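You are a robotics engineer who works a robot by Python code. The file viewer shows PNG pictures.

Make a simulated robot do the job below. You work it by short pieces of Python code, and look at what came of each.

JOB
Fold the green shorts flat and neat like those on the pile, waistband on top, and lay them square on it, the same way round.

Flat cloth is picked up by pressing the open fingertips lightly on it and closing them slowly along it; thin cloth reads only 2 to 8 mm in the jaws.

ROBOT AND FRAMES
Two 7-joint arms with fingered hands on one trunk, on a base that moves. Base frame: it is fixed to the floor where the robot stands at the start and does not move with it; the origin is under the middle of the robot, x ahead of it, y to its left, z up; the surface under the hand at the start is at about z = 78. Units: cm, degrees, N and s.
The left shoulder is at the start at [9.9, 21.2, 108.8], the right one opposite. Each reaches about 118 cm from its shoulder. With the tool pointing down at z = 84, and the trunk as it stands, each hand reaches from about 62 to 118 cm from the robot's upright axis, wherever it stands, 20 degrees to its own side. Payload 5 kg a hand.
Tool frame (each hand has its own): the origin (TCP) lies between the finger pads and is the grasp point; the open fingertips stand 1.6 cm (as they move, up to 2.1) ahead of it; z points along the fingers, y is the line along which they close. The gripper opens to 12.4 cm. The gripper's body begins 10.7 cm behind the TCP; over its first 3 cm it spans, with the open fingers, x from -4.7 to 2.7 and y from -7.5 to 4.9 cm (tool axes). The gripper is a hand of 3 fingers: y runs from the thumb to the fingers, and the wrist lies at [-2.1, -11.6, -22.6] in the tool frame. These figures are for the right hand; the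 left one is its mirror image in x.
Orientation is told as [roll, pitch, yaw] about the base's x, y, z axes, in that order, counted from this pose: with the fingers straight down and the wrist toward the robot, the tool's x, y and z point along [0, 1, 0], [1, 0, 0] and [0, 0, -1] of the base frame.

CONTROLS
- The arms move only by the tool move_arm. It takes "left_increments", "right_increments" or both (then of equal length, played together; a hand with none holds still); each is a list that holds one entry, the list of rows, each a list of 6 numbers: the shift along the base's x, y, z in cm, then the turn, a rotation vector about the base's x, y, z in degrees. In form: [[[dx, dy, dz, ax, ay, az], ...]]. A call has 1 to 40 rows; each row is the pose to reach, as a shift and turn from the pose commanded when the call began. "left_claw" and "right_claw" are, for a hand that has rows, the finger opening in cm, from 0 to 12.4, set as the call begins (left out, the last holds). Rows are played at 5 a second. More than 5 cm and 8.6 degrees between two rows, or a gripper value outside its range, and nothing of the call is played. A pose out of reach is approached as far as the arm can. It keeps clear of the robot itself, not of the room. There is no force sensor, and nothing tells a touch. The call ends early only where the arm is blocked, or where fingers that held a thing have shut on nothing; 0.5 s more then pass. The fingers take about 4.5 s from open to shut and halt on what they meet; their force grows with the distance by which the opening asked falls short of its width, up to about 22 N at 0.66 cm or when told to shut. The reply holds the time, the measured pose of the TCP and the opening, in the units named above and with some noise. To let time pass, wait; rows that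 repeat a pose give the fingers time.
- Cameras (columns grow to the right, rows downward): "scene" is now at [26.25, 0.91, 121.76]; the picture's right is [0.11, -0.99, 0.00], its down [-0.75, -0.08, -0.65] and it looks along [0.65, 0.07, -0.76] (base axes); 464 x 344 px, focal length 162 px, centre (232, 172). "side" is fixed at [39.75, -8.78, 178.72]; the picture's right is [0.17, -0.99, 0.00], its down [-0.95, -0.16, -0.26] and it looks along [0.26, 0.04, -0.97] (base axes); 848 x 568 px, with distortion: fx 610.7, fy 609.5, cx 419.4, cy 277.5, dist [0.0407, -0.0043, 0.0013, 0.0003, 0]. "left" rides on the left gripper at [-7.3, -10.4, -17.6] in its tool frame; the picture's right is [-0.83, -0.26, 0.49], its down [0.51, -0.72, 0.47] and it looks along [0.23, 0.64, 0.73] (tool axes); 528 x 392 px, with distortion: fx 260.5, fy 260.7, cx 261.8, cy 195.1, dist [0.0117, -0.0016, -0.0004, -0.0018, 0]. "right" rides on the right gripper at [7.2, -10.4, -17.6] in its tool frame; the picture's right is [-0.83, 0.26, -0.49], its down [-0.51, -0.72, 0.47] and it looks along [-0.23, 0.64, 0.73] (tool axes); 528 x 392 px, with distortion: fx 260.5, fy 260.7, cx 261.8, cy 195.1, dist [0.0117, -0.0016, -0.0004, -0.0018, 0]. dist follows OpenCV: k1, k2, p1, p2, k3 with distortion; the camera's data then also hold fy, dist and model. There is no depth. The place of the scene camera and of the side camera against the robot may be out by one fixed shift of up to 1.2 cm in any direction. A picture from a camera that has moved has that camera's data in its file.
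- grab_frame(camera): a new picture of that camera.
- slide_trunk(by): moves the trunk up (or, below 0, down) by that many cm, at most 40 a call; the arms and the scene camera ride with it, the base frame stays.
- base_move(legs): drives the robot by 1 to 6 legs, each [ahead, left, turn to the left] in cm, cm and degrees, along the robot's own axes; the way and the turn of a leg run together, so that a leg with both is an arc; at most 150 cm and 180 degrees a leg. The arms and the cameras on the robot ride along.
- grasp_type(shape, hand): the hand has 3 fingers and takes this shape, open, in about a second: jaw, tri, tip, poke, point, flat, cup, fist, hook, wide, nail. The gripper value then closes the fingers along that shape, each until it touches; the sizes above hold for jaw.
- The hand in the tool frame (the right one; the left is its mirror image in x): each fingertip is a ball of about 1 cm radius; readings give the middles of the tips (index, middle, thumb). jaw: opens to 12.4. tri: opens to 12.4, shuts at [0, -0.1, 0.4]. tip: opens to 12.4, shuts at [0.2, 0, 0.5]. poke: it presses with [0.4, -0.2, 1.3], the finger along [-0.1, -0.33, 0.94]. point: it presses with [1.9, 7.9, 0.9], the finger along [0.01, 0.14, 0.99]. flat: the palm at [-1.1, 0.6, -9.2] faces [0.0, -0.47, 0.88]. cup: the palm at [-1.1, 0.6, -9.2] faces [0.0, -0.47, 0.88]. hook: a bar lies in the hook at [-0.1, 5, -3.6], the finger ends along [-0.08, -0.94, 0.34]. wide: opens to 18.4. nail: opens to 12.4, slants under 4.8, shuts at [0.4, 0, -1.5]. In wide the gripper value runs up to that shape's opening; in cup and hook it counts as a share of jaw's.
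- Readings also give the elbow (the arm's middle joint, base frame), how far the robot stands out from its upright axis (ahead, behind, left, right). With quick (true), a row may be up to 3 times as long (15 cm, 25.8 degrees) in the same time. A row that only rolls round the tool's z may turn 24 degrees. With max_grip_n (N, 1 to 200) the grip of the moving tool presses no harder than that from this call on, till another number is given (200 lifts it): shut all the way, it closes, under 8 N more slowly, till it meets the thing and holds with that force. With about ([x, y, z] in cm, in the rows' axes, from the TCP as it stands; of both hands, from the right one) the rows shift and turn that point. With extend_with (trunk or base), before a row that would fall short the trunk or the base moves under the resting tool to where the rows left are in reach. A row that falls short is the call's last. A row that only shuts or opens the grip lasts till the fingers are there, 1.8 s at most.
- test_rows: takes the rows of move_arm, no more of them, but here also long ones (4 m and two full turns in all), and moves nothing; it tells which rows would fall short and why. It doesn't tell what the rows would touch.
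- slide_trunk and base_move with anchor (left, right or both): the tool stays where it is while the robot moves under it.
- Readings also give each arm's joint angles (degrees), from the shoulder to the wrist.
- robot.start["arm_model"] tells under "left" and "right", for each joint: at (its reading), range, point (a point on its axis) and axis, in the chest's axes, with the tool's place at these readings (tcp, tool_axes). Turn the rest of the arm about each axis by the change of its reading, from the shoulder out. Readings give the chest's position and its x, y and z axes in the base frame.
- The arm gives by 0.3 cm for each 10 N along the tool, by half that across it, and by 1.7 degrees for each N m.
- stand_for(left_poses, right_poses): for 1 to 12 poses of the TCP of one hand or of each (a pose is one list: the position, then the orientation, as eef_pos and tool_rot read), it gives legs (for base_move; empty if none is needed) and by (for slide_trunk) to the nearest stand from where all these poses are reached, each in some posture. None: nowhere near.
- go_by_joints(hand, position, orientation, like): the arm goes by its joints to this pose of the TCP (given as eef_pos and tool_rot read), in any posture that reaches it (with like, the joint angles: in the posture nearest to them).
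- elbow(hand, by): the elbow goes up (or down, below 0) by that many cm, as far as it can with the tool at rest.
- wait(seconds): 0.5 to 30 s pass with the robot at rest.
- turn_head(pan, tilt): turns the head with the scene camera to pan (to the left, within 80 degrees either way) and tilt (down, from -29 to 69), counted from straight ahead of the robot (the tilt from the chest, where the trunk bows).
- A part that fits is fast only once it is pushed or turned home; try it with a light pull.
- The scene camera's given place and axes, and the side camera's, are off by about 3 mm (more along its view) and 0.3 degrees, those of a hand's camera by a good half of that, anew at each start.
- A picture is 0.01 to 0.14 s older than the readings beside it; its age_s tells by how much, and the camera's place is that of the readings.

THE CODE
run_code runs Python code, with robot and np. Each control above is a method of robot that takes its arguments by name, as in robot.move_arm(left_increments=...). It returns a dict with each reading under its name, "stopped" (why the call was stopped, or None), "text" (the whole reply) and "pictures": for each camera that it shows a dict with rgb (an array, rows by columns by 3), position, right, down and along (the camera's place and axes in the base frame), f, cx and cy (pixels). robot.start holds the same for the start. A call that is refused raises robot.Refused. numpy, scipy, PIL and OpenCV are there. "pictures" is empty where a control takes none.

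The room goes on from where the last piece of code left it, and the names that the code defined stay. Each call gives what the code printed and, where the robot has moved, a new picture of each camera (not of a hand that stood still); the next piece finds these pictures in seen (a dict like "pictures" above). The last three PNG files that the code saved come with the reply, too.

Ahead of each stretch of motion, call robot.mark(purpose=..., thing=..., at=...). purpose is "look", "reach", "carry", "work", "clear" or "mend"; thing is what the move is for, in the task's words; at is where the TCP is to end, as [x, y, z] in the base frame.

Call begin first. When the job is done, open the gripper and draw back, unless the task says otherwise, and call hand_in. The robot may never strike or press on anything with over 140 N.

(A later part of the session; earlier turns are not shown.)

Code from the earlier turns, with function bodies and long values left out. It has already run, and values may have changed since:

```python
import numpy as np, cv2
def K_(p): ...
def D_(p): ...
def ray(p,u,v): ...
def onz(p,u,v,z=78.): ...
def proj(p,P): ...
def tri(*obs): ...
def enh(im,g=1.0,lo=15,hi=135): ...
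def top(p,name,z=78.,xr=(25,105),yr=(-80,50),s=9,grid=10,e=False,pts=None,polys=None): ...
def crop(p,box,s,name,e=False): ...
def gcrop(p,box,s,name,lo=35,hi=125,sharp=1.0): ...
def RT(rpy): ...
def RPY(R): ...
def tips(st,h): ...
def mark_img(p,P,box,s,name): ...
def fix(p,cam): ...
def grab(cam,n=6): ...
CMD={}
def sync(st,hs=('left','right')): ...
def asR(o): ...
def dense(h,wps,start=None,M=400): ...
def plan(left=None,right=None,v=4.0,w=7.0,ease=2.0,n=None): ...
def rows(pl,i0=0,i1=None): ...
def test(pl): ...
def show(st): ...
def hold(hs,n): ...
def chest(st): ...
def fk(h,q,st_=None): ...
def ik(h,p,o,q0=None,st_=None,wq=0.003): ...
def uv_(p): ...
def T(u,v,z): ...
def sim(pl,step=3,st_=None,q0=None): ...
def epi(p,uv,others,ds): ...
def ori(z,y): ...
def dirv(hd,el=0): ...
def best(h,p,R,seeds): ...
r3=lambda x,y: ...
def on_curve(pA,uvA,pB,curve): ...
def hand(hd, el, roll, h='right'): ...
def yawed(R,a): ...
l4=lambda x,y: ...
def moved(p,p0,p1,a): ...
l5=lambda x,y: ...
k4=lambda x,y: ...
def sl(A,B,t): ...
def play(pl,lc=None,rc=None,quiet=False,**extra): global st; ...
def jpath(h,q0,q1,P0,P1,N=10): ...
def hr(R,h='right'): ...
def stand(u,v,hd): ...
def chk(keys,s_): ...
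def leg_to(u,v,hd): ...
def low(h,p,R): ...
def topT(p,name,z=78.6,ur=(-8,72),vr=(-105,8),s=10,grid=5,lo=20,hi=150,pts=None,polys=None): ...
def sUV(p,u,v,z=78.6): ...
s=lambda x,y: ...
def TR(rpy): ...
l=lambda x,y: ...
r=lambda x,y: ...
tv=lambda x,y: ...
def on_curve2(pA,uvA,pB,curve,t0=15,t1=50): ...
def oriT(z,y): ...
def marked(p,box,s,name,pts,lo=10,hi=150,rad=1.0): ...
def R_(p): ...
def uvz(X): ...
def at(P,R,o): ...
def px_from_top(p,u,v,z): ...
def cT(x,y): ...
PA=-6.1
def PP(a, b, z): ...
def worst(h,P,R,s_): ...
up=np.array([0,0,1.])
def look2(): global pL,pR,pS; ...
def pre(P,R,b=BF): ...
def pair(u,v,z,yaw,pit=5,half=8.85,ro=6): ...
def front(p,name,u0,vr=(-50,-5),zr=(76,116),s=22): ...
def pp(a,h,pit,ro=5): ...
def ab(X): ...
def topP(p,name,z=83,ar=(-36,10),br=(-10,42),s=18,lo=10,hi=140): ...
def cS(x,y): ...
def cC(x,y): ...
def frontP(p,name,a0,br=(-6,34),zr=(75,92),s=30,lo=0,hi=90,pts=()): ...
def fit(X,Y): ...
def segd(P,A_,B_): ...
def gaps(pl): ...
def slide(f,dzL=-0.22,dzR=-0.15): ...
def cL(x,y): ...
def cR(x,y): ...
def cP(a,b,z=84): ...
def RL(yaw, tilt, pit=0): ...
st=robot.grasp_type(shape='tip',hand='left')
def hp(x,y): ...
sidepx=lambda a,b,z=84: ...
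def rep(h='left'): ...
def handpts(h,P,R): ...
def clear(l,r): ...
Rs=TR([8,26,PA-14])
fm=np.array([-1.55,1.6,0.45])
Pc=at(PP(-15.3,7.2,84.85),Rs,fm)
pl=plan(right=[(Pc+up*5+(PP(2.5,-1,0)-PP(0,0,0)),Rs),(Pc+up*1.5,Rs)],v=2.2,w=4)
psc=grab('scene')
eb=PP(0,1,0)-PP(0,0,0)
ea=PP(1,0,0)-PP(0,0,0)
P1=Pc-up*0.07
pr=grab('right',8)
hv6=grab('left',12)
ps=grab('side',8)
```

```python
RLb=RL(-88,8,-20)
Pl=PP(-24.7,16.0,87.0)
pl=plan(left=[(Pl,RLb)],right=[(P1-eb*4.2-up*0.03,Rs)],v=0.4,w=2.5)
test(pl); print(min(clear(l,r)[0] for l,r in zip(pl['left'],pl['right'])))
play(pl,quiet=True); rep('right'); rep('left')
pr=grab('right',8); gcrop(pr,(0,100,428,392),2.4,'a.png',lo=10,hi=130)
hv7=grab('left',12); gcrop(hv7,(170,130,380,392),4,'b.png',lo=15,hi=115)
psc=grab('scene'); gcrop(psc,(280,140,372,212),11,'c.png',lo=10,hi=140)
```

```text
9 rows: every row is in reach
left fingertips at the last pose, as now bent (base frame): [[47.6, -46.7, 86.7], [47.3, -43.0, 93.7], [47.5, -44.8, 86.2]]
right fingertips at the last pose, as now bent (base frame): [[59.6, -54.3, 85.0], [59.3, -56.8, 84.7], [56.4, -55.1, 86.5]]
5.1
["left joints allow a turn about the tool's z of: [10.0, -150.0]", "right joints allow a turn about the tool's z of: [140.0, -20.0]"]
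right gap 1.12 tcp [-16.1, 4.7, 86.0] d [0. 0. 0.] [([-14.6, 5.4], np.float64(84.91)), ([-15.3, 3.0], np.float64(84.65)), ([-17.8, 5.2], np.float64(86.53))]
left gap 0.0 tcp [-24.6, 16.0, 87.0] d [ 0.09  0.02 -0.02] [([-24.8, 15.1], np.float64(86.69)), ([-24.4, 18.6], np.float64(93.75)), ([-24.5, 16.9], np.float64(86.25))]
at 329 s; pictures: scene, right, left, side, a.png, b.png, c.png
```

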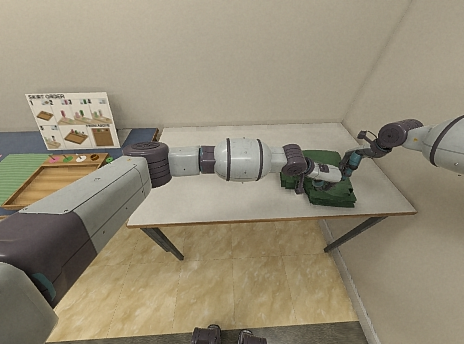

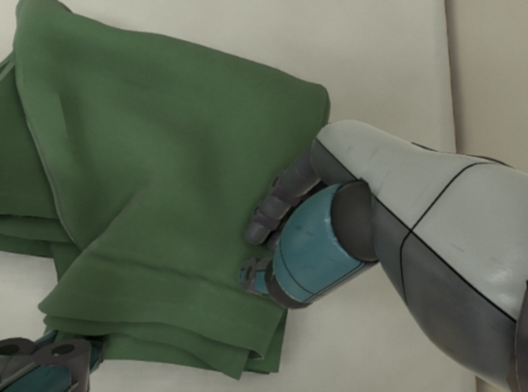

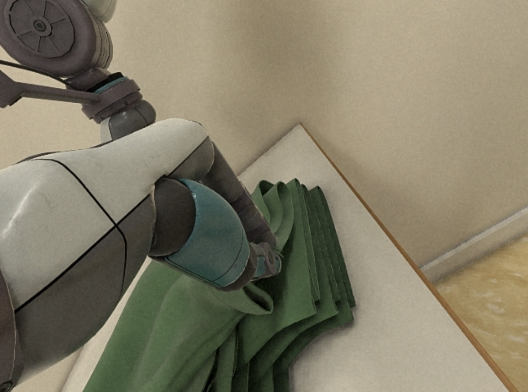

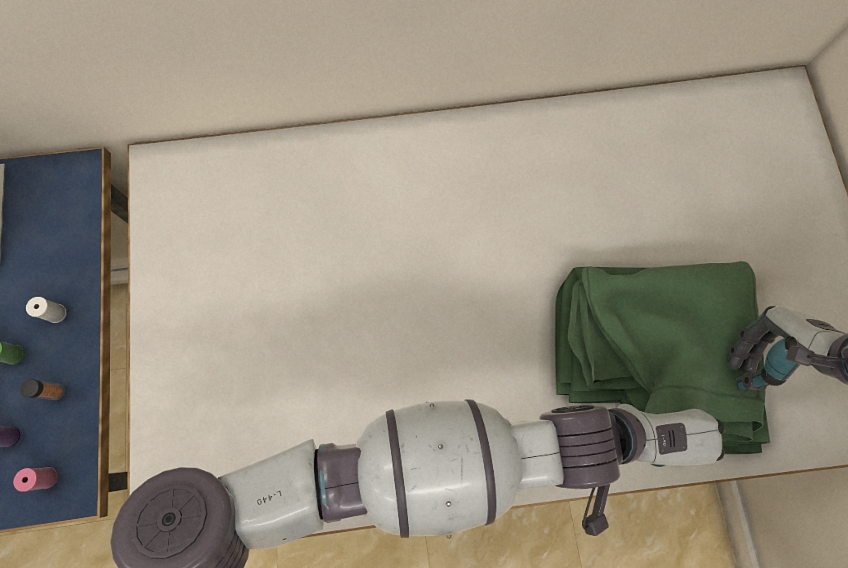

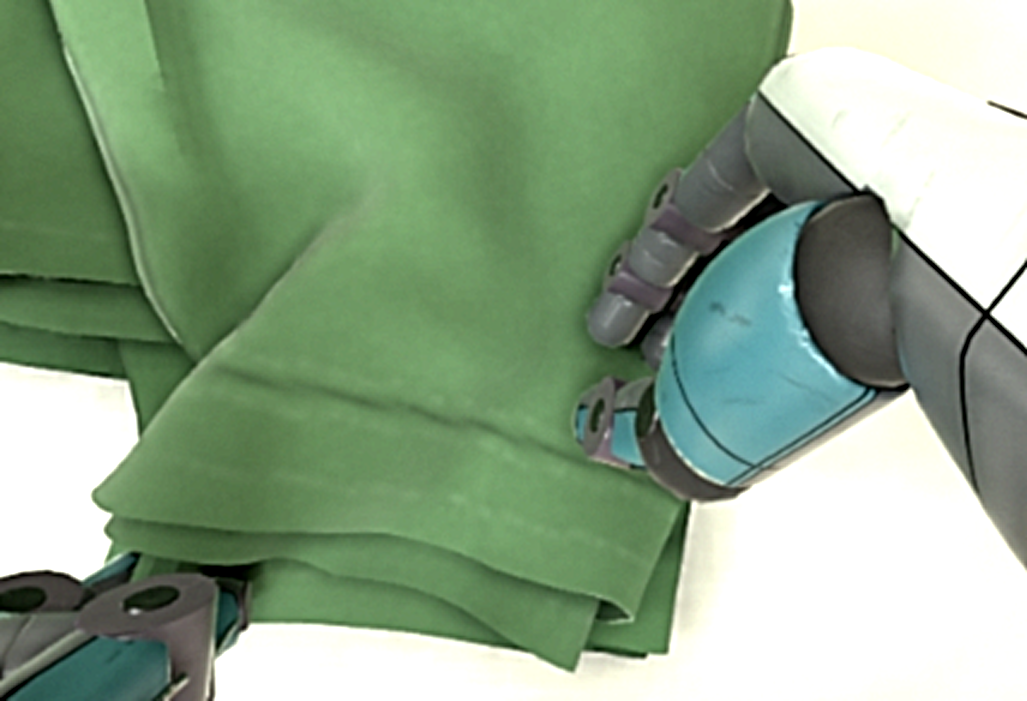

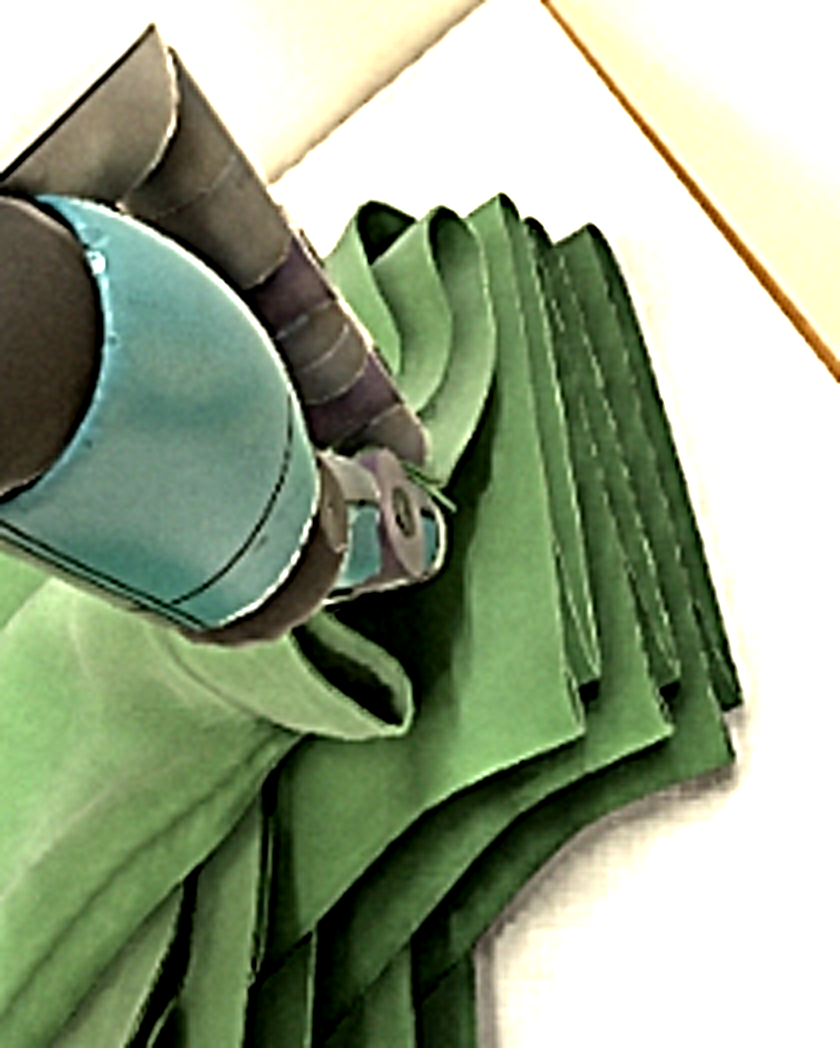

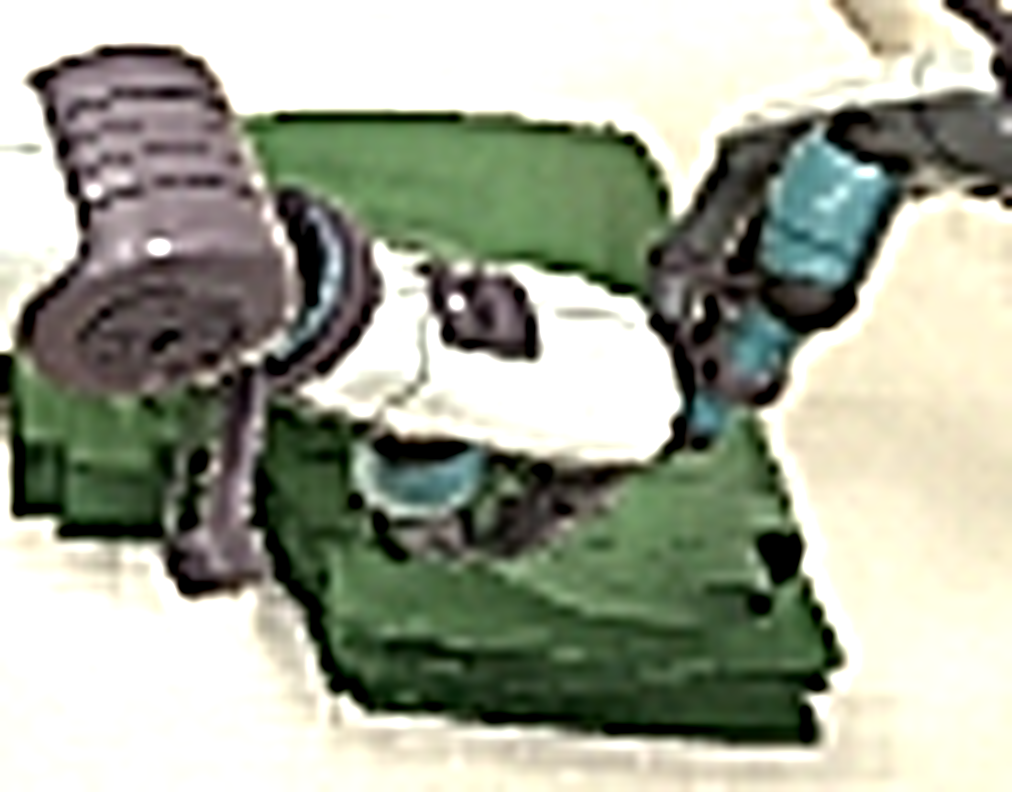

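```python
robot.mark(purpose='clear',thing='green shorts: let go of the waistband corner',at=[float(x) for x in PP(-31,22,92)])
play(plan(left=[(PP(-24.9,17.2,86.9),RLb)],n=8,ease=1.5),lc=5.0,quiet=True); rep('left')
pl=plan(left=[(PP(-27.8,18,87.6),RLb),(PP(-31,21,91),RL(-80,8,-16))],v=1.0,w=3)
play(pl,quiet=True); rep('left'); rep('right')
pr=grab('right',8); gcrop(pr,(0,100,428,392),2.4,'a.png',lo=10,hi=130)
hv8=grab('left',12); gcrop(hv8,(100,110,380,392),3.5,'b.png',lo=15,hi=115)
ps=grab('side',8); topP(ps,'c.png',z=84)
```

```text
["left joints allow a turn about the tool's z of: [10.0, -150.0]"]
left gap 5.12 tcp [-24.9, 17.2, 86.9] d [ 0.05 -0.01  0.02] [([-24.7, 13.8], np.float64(87.64)), ([-24.4, 19.6], np.float64(92.23)), ([-24.9, 20.5], np.float64(85.46))]
["left joints allow a turn about the tool's z of: [200.0, -120.0]"]
left gap 5.12 tcp [-30.9, 21.0, 91.1] d [0.05 0.06 0.07] [([-30.3, 17.6], np.float64(91.54)), ([-30.8, 23.1], np.float64(96.54)), ([-31.5, 24.4], np.float64(89.85))]
right gap 1.28 tcp [-16.1, 4.7, 86.1] d [-0.01  0.01  0.02] [([-14.5, 5.3], np.float64(84.98)), ([-15.2, 3.0], np.float64(84.73)), ([-17.8, 5.2], np.float64(86.55))]
at 335 s; pictures: scene, left, side, a.png, b.png, c.png
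```

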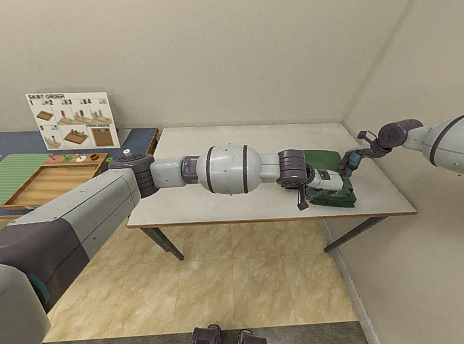

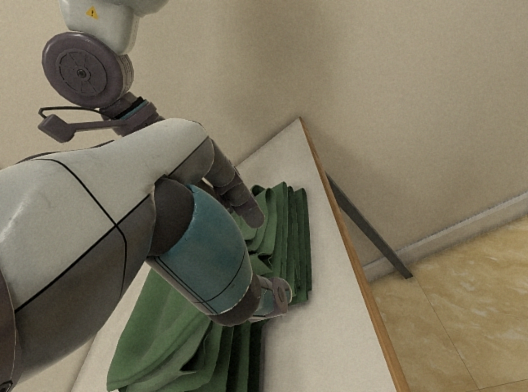

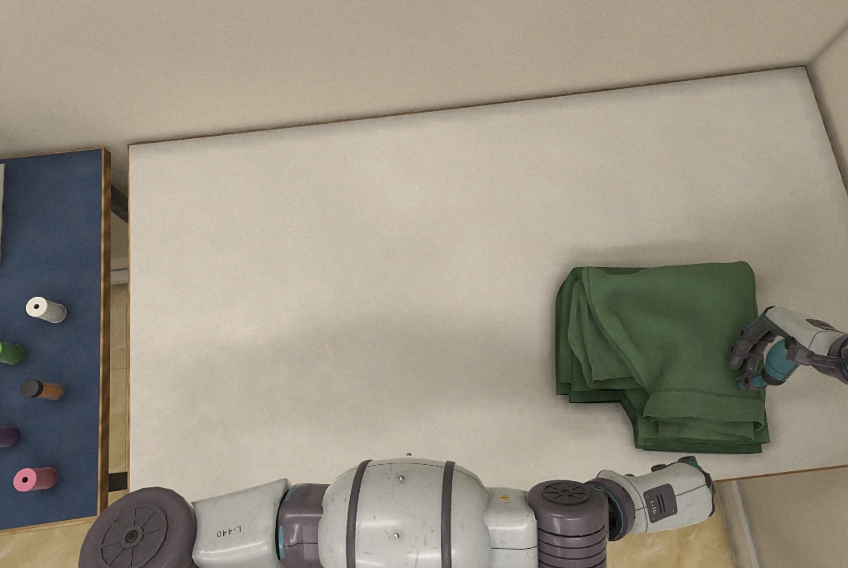

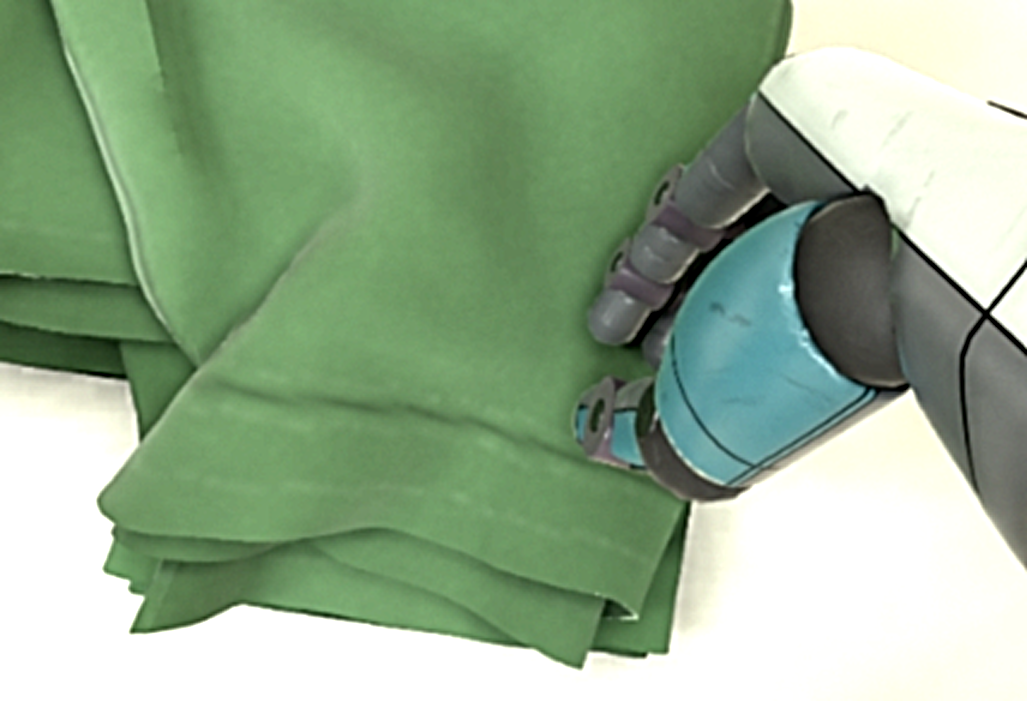

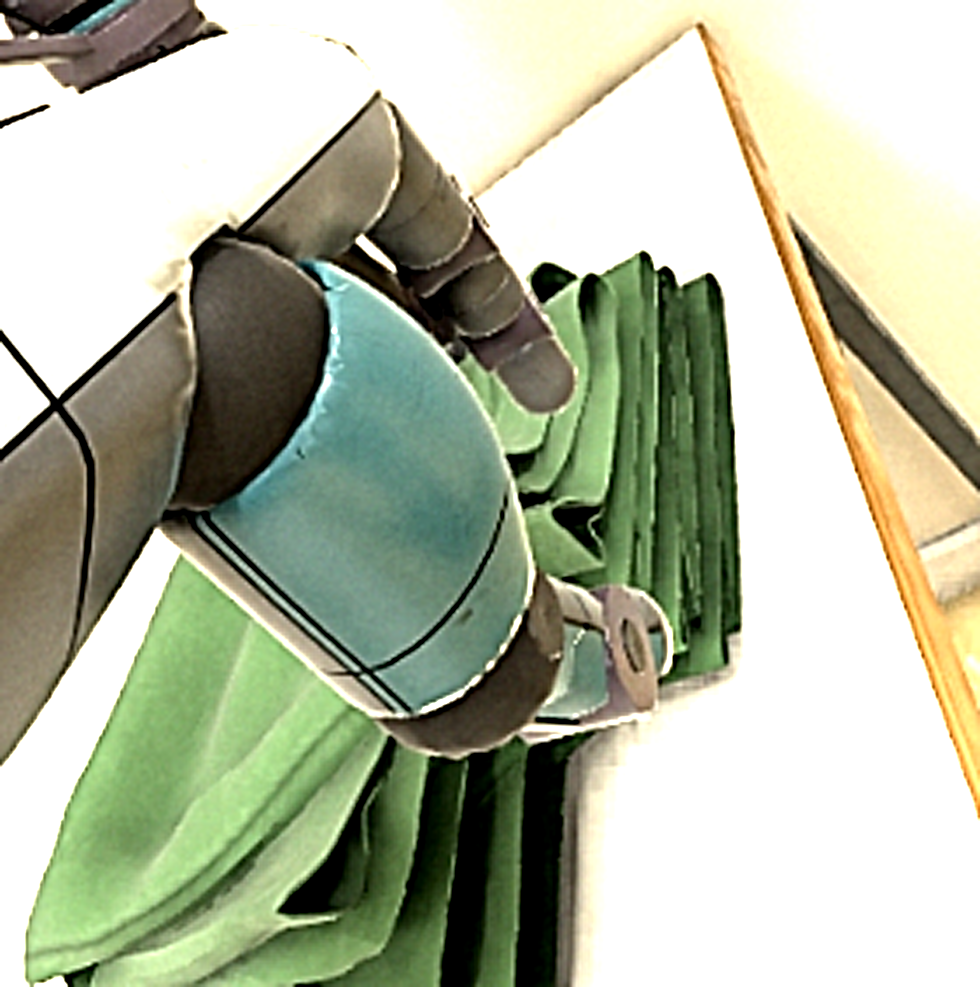

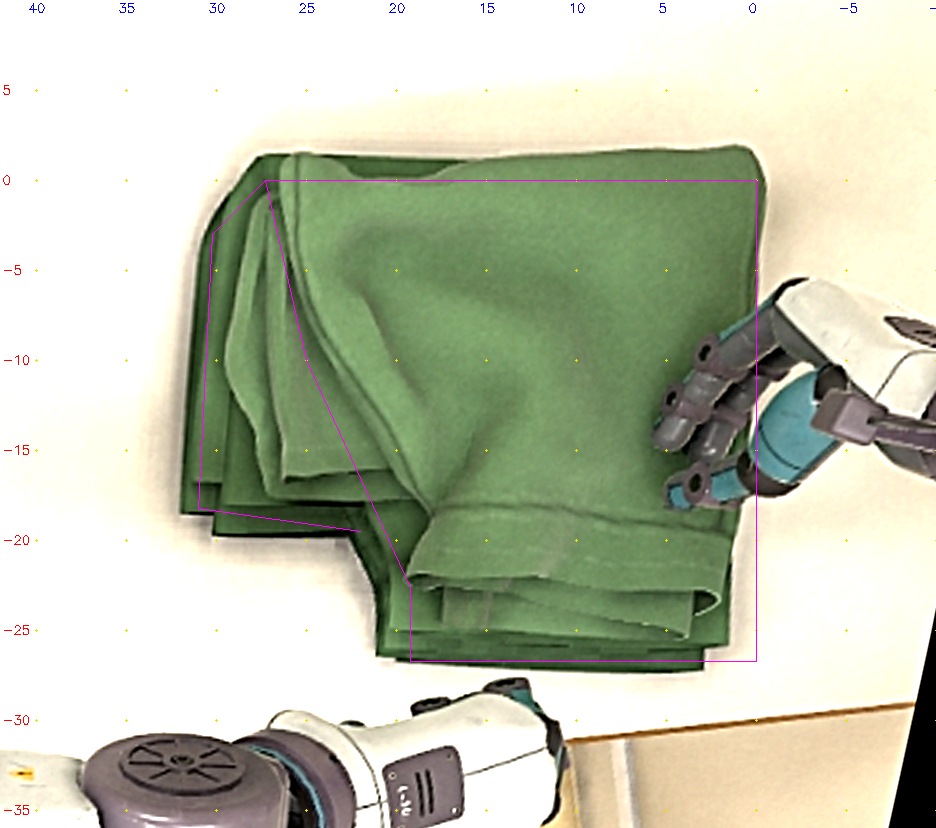

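```python
rep('left'); rep('right')
ps=grab('side',16); pr=grab('right',12); hv8=grab('left',16); psc=grab('scene',12)
topP(ps,'a.png',z=84,ar=(-29,-11),br=(-2,26),s=36,lo=25,hi=125)
gcrop(pr,(20,250,180,385),6,'b.png',lo=15,hi=115)
gcrop(hv8,(235,170,325,310),7,'c.png',lo=10,hi=100)
print(ab(pr['position']),ab(hv8['position']))
```

```text
left gap 5.12 tcp [-30.9, 21.0, 91.1] d [0.05 0.06 0.07] [([-30.3, 17.6], np.float64(91.54)), ([-30.8, 23.1], np.float64(96.54)), ([-31.5, 24.4], np.float64(89.85))]
right gap 1.28 tcp [-16.1, 4.7, 86.1] d [-0.01  0.01  0.02] [([-14.5, 5.3], np.float64(84.98)), ([-15.2, 3.0], np.float64(84.73)), ([-17.8, 5.2], np.float64(86.55))]
[-16.2, 9.7, 107.3] [-42.9, 33.8, 104.1]
at 335 s; pictures: a.png, b.png, c.png
```

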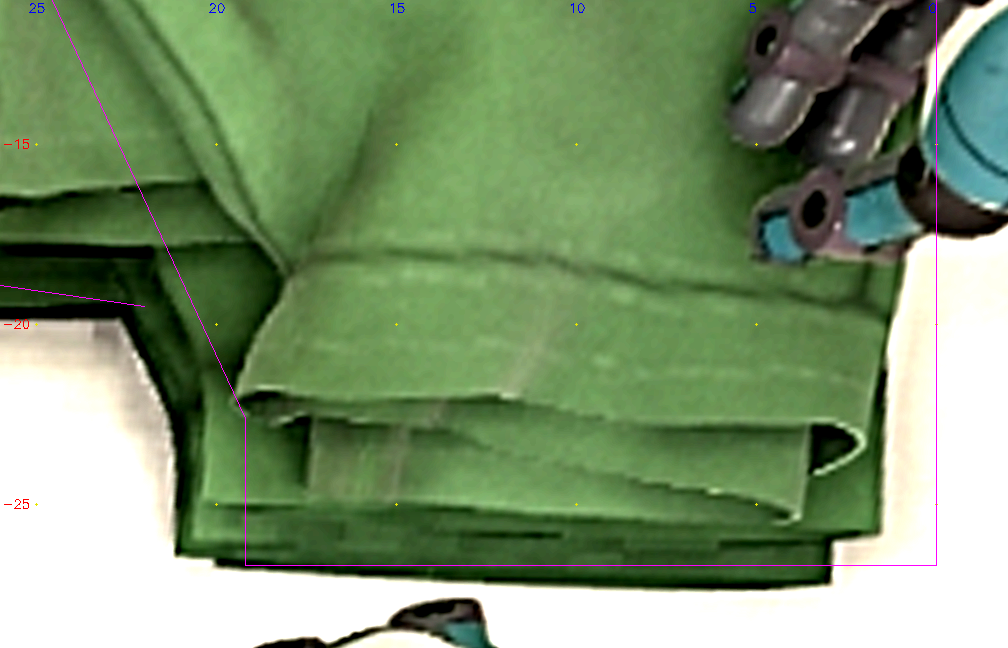

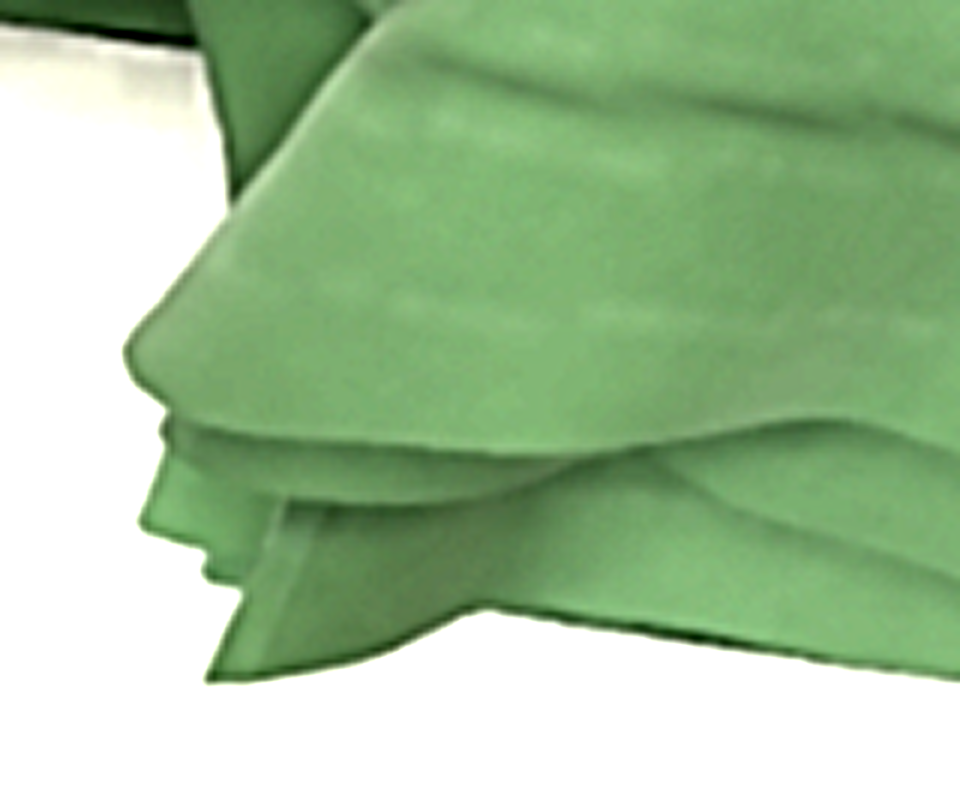

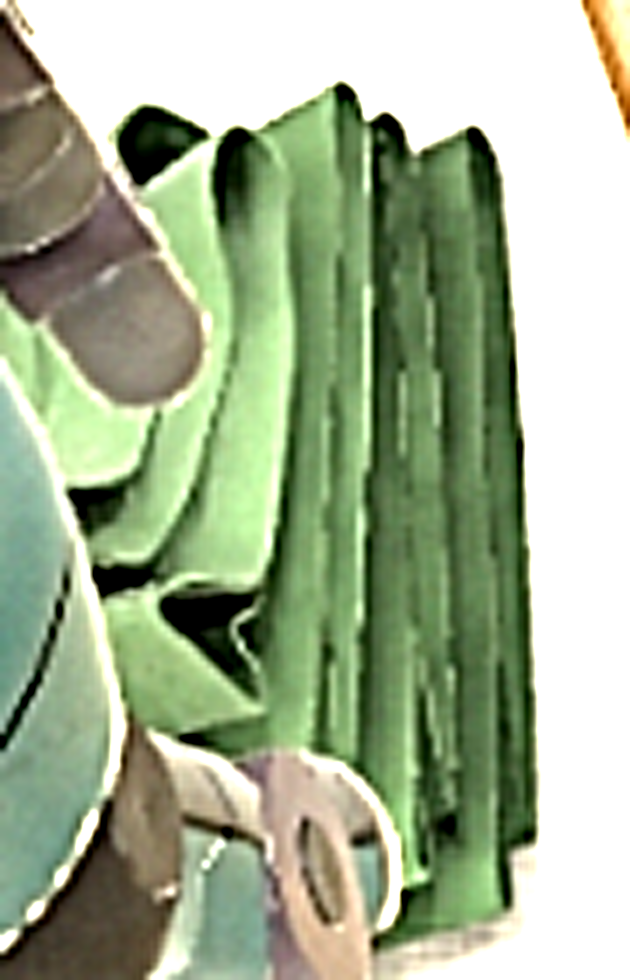

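```python
sidepx=lambda a,b,z=84: proj(ps,np.array([PP(a,b,z)]))[0]
rp=lambda x,y:(20+x/6-.5,250+y/6-.5); lp=lambda x,y:(235+x/7-.5,170+y/7-.5)
X,e=tri((pr,*rp(212,680)),(hv8,*lp(160,600))); print('tent apex',ab(X),e)
X,e=tri((ps,*sidepx(-24.8,15)),(pr,*rp(212,680))); print('tent apex s-r',ab(X),e)
X,e=tri((ps,*sidepx(-24.8,17.4)),(hv8,*lp(265,712))); print('seam s-l',ab(X),e, ab(onz(hv8,*lp(265,712),83.1)))
X,e=tri((ps,*sidepx(-24.9,20.3)),(pr,*rp(142,522))); print('pile corner s-r',ab(X),e, ab(onz(pr,*rp(142,522),82.7)))
X,e=tri((ps,*sidepx(-22.1,19.4)),(pr,*rp(125,352))); print('upper corner',ab(X),e)
X,e=tri((ps,*sidepx(-25.4,3.8)),(hv8,*lp(235,130))); print('inner fold',ab(X),e)
X,e=tri((ps,*sidepx(-23.2,2.0)),(hv8,*lp(145,108))); print('outer fold',ab(X),e)
frontP(hv8,'a.png',-25.4,br=(-2,24),zr=(79,91),s=40,lo=0,hi=100)
frontP(psc,'b.png',-23.5,br=(-4,26),zr=(77,92),s=34,lo=0,hi=110)
gcrop(psc,(275,140,372,212),11,'c.png',lo=10,hi=140)
```

```text
tent apex [-25.5, 16.9, 86.0] [0.27, 0.27]
tent apex s-r [-24.7, 16.5, 87.6] [0.13, 0.13]
seam s-l [-24.8, 16.7, 82.3] [0.06, 0.06] [-25.5, 17.2, 83.1]
pile corner s-r [-25.0, 19.7, 82.5] [0.1, 0.1] [-25.0, 19.6, 82.7]
upper corner [-22.3, 19.6, 84.7] [0.2, 0.2]
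inner fold [-25.5, 4.0, 84.7] [0.16, 0.16]
outer fold [-23.4, 2.6, 85.4] [0.25, 0.25]
at 335 s; pictures: a.png, b.png, c.png
```

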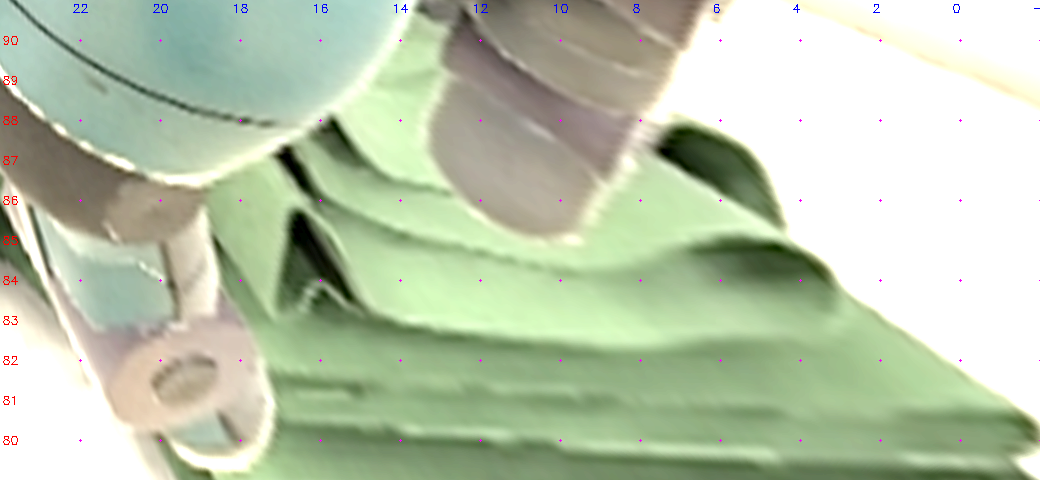

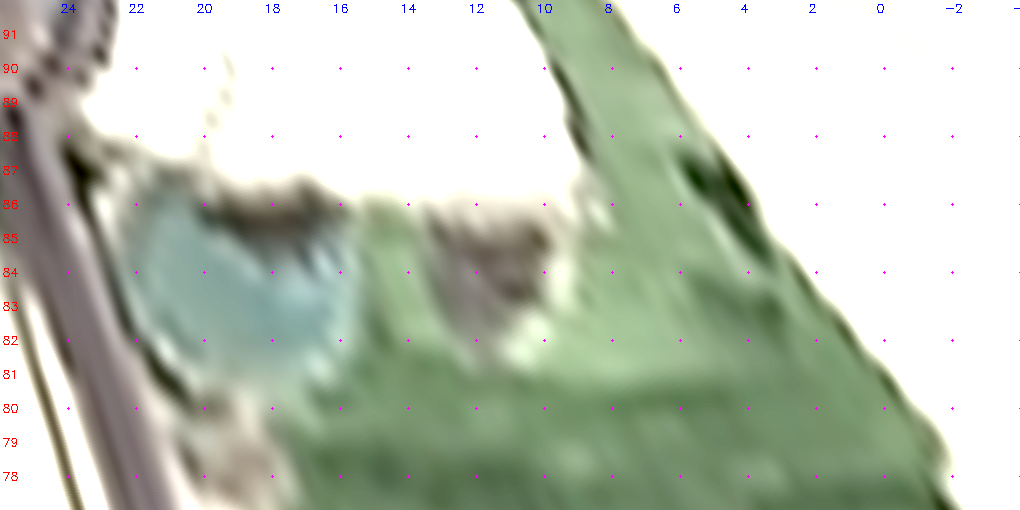

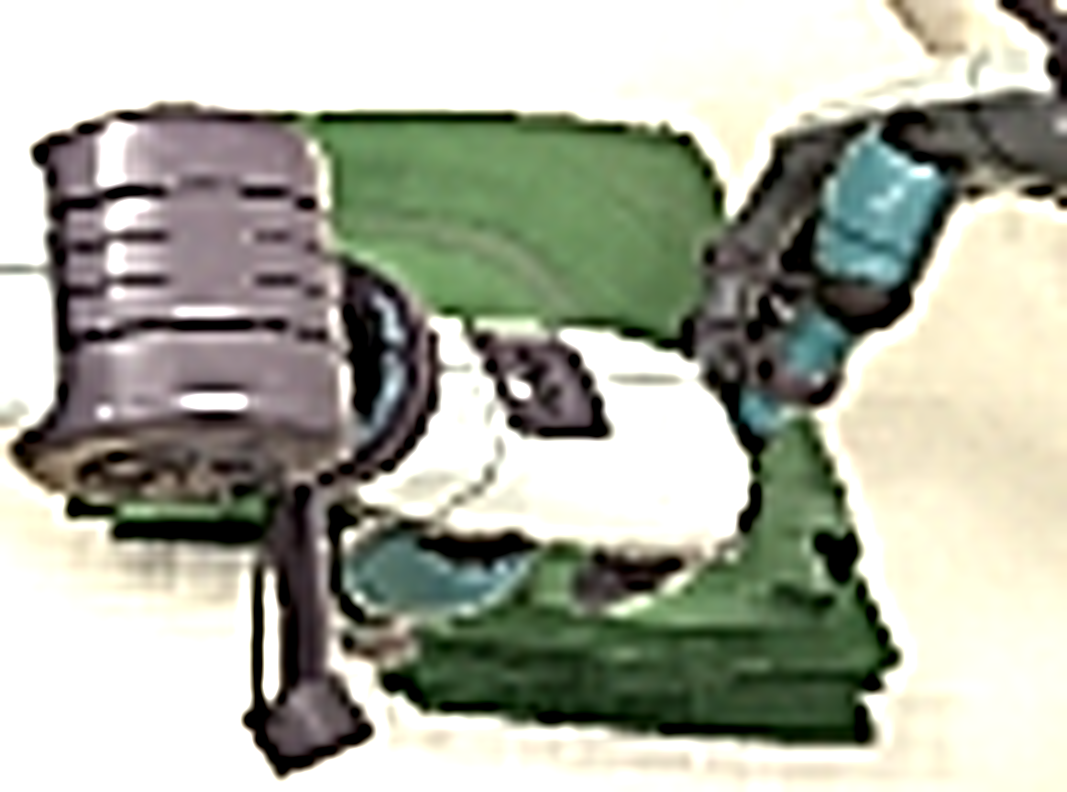

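```python
R3=RL(-88,10,11); fi8=np.array([-0.03,4.95,0.42]); ft8=np.array([0.08,-5.15,0.27])
Pi=at(PP(-25.0,13.2,84.17),R3,fi8)
print(ab(Pi),ab(Pi+R3@ft8))
robot.mark(purpose='mend',thing='green shorts: stroke the waistband flat',at=[float(x) for x in Pi-eb*3.2])
Pr=CMD['right'][0]
pl=plan(left=[(Pi+up*4.5-ea*1.8,RL(-86,10,4)),(Pi+up*1.8-ea*0.2,R3)],right=[(Pr+up*2.5,Rs),(Pr+up*4.5+ea*2.5,Rs)],v=1.5,w=3.5)
test(pl); print([clear(l,r)[0] for l,r in zip(pl['left'],pl['right'])], clear((Pi-eb*3.3,R3),pl['right'][-1]))
print([ab(l[0]+l[1]@fi8) for l in pl['left']])
print([ab(l[0]+l[1]@ft8) for l in pl['left']])
```

```text
[-25.2, 18.0, 85.5] [-25.3, 23.1, 86.3]
11 rows: every row is in reach
left fingertips at the last pose, as now bent (base frame): [[47.4, -47.1, 86.2], [47.0, -44.4, 93.2], [45.8, -40.4, 87.7]]
right fingertips at the last pose, as now bent (base frame): [[62.1, -53.9, 89.5], [61.8, -56.3, 89.2], [58.9, -54.6, 91.0]]
[np.float64(14.8), np.float64(13.9), np.float64(12.8), np.float64(11.8), np.float64(11.1), np.float64(10.1), np.float64(9.1), np.float64(8.3), np.float64(8.6), np.float64(8.6), np.float64(8.6)] (np.float64(6.5), np.int64(5), np.int64(4))
[[-30.0, 16.0, 91.9], [-29.6, 15.4, 91.7], [-29.1, 14.7, 91.3], [-28.6, 14.1, 90.9], [-28.0, 13.7, 90.5], [-27.5, 13.3, 90.0], [-26.9, 13.1, 89.5], [-26.3, 13.0, 88.7], [-25.7, 13.1, 87.3], [-25.3, 13.2, 86.3], [-25.2, 13.2, 86.0]]
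[[-31.6, 25.7, 89.4], [-31.1, 25.2, 89.6], [-30.4, 24.6, 89.8], [-29.7, 24.1, 89.9], [-29.0, 23.7, 90.1], [-28.3, 23.4, 90.1], [-27.6, 23.2, 90.1], [-26.8, 23.1, 89.9], [-26.1, 23.0, 89.0], [-25.6, 23.1, 88.3], [-25.5, 23.1, 88.1]]
at 335 s; pictures: scene, side
```

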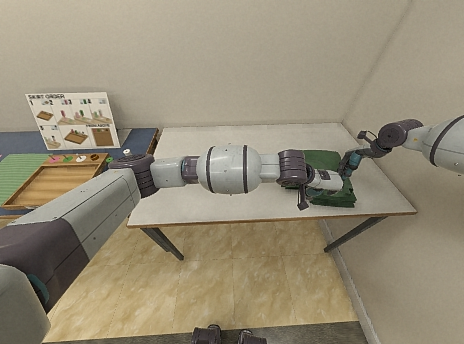

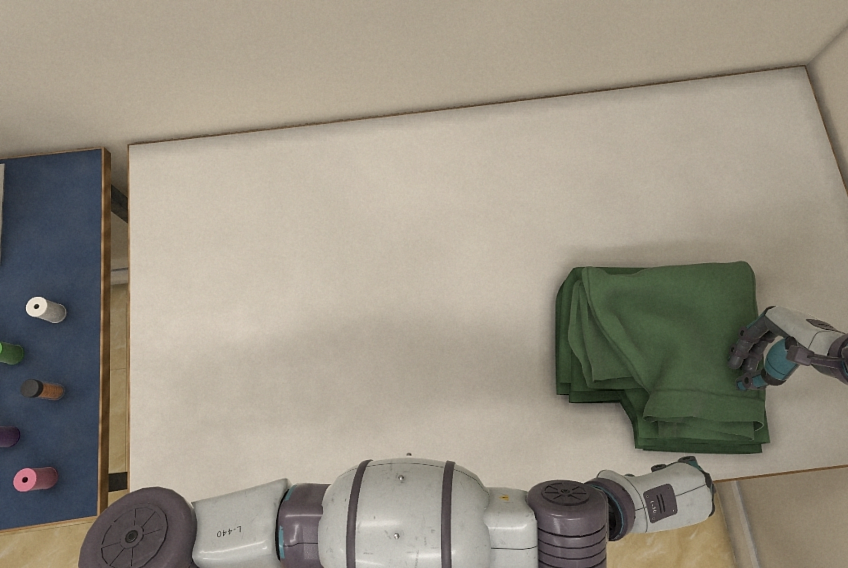

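```python
play(pl,lc=8,quiet=True); rep('left')
hv9=grab('left',16); marked(hv9,(215,150,345,330),6,'a.png',[PP(-25.0,13.2,83.2),PP(-25.0,10,83.2)],lo=10,hi=105,rad=0.5)
topP(hv9,'b.png',z=83.2,ar=(-30,-18),br=(-2,24),s=40,lo=15,hi=115)
pr=grab('right',8); gcrop(pr,(0,150,330,392),3,'c.png',lo=10,hi=130)
```

```text
["left joints allow a turn about the tool's z of: [70.0, -130.0]", "right joints allow a turn about the tool's z of: [130.0, -20.0]"]
left gap 7.56 tcp [-25.4, 18.0, 87.4] d [ 0.02 -0.02  0.02] [([-25.1, 13.3], np.float64(85.92)), ([-25.0, 17.3], np.float64(93.17)), ([-25.5, 22.9], np.float64(87.95))]
at 337 s; pictures: scene, right, left, side, a.png, b.png, c.png
```

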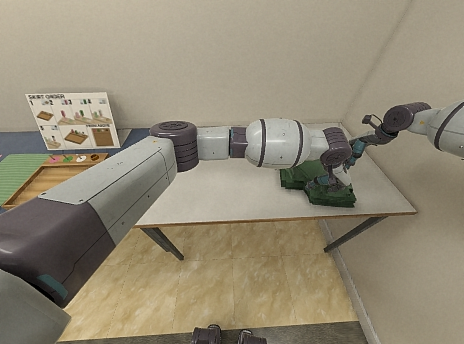

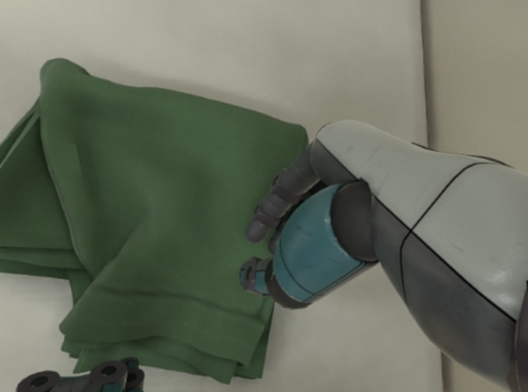

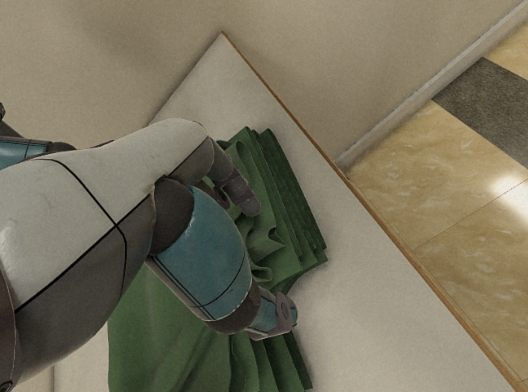

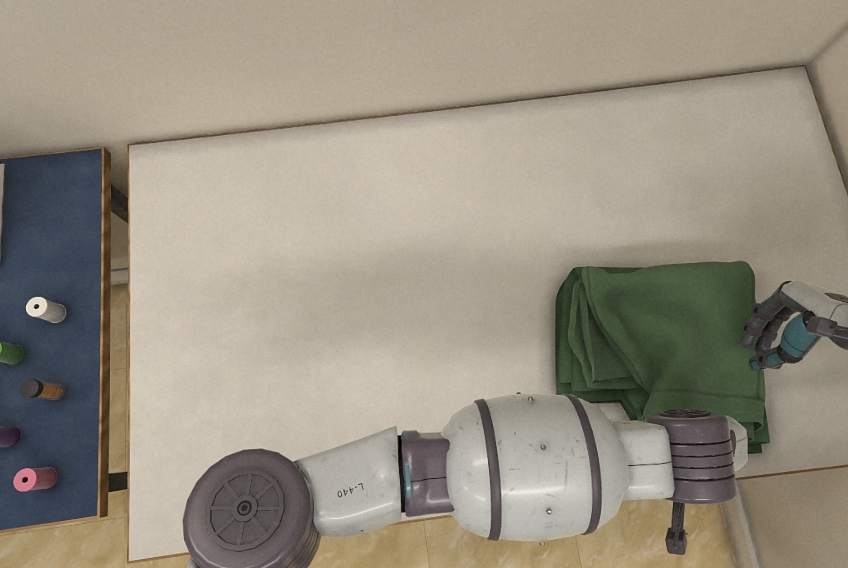

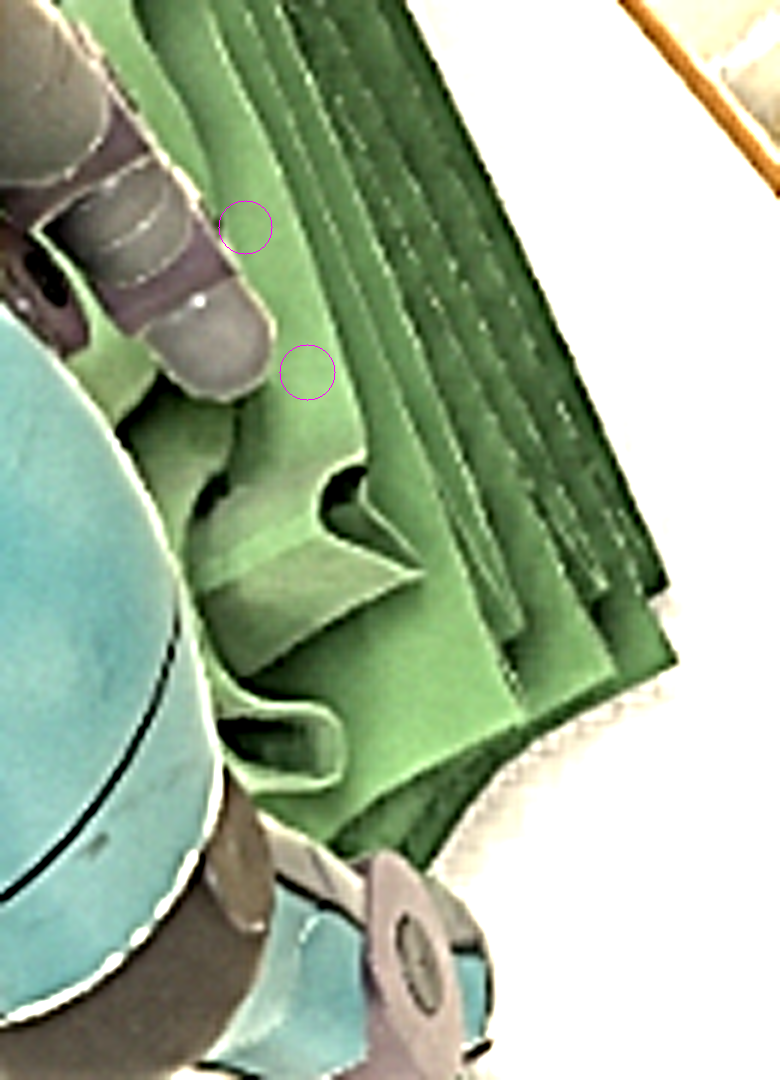

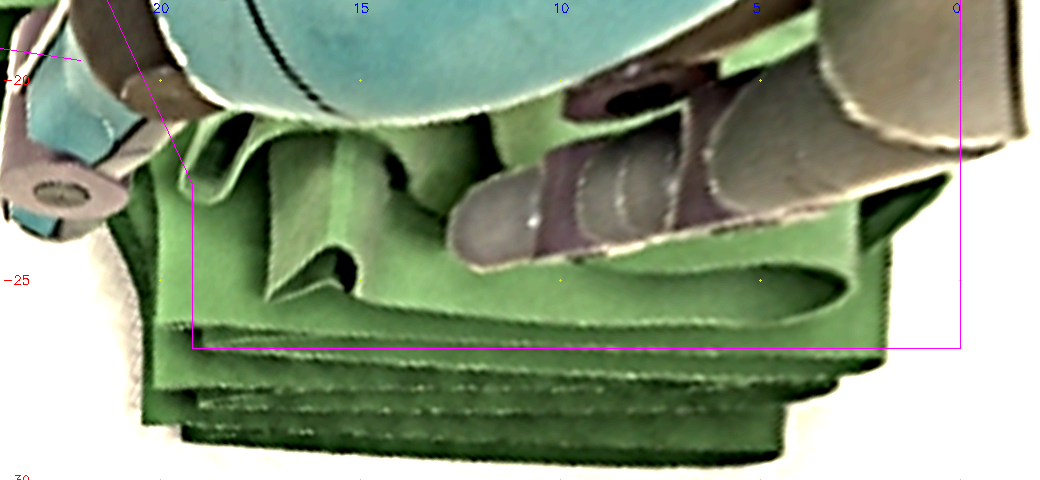

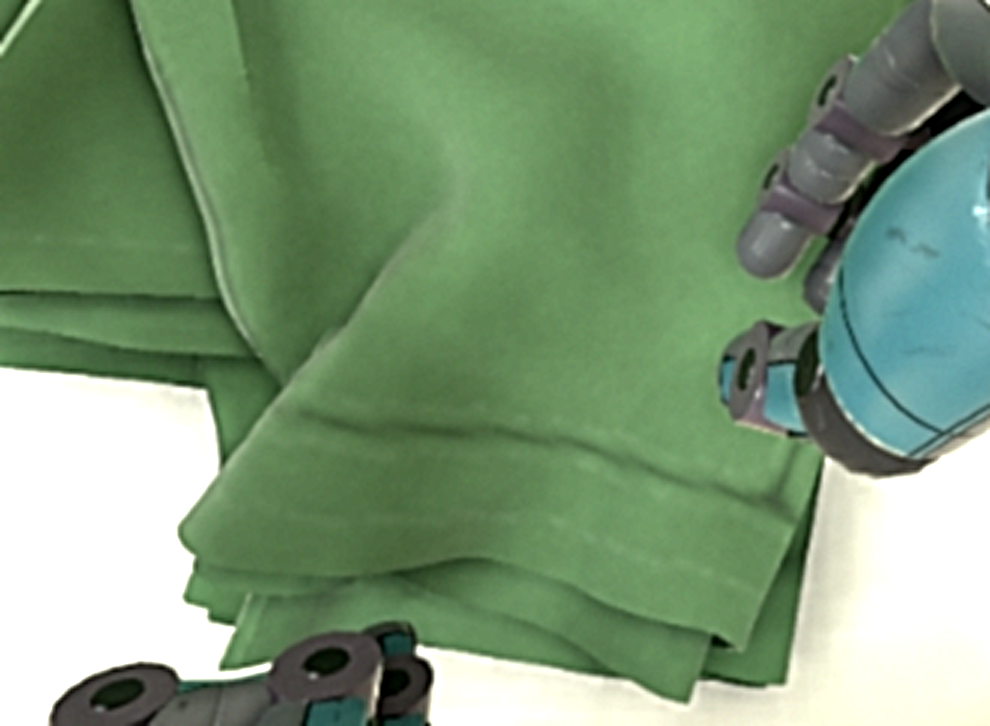

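```python
fi8=np.array(st['left_fingertips'][0]); print(fi8)
Pi=at(PP(-24.95,13.2,84.10),R3,fi8)
play(plan(left=[(Pi,R3)],v=0.6,w=2),quiet=True); rep('left')
play(plan(left=[(Pi-eb*1.6-ea*0.05,R3)],v=0.35,w=2),quiet=True); rep('left')
hv9=grab('left',16); gcrop(hv9,(215,150,345,330),6,'a.png',lo=10,hi=105)
pr=grab('right',8); gcrop(pr,(0,150,330,392),3,'c.png',lo=10,hi=130)
```

```text
[0.   4.88 0.54]
["left joints allow a turn about the tool's z of: [80.0, -110.0]"]
left gap 7.56 tcp [-25.2, 17.9, 85.5] d [ 0.04 -0.   -0.02] [([-24.9, 13.2], np.float64(84.1)), ([-24.8, 17.3], np.float64(91.35)), ([-25.3, 22.8], np.float64(86.13))]
["left joints allow a turn about the tool's z of: [70.0, -110.0]"]
left gap 7.56 tcp [-25.2, 16.3, 85.6] d [0.02 0.02 0.01] [([-25.0, 11.6], np.float64(84.13)), ([-24.9, 15.7], np.float64(91.38)), ([-25.3, 21.2], np.float64(86.16))]
at 340 s; pictures: scene, left, side, a.png, c.png
```

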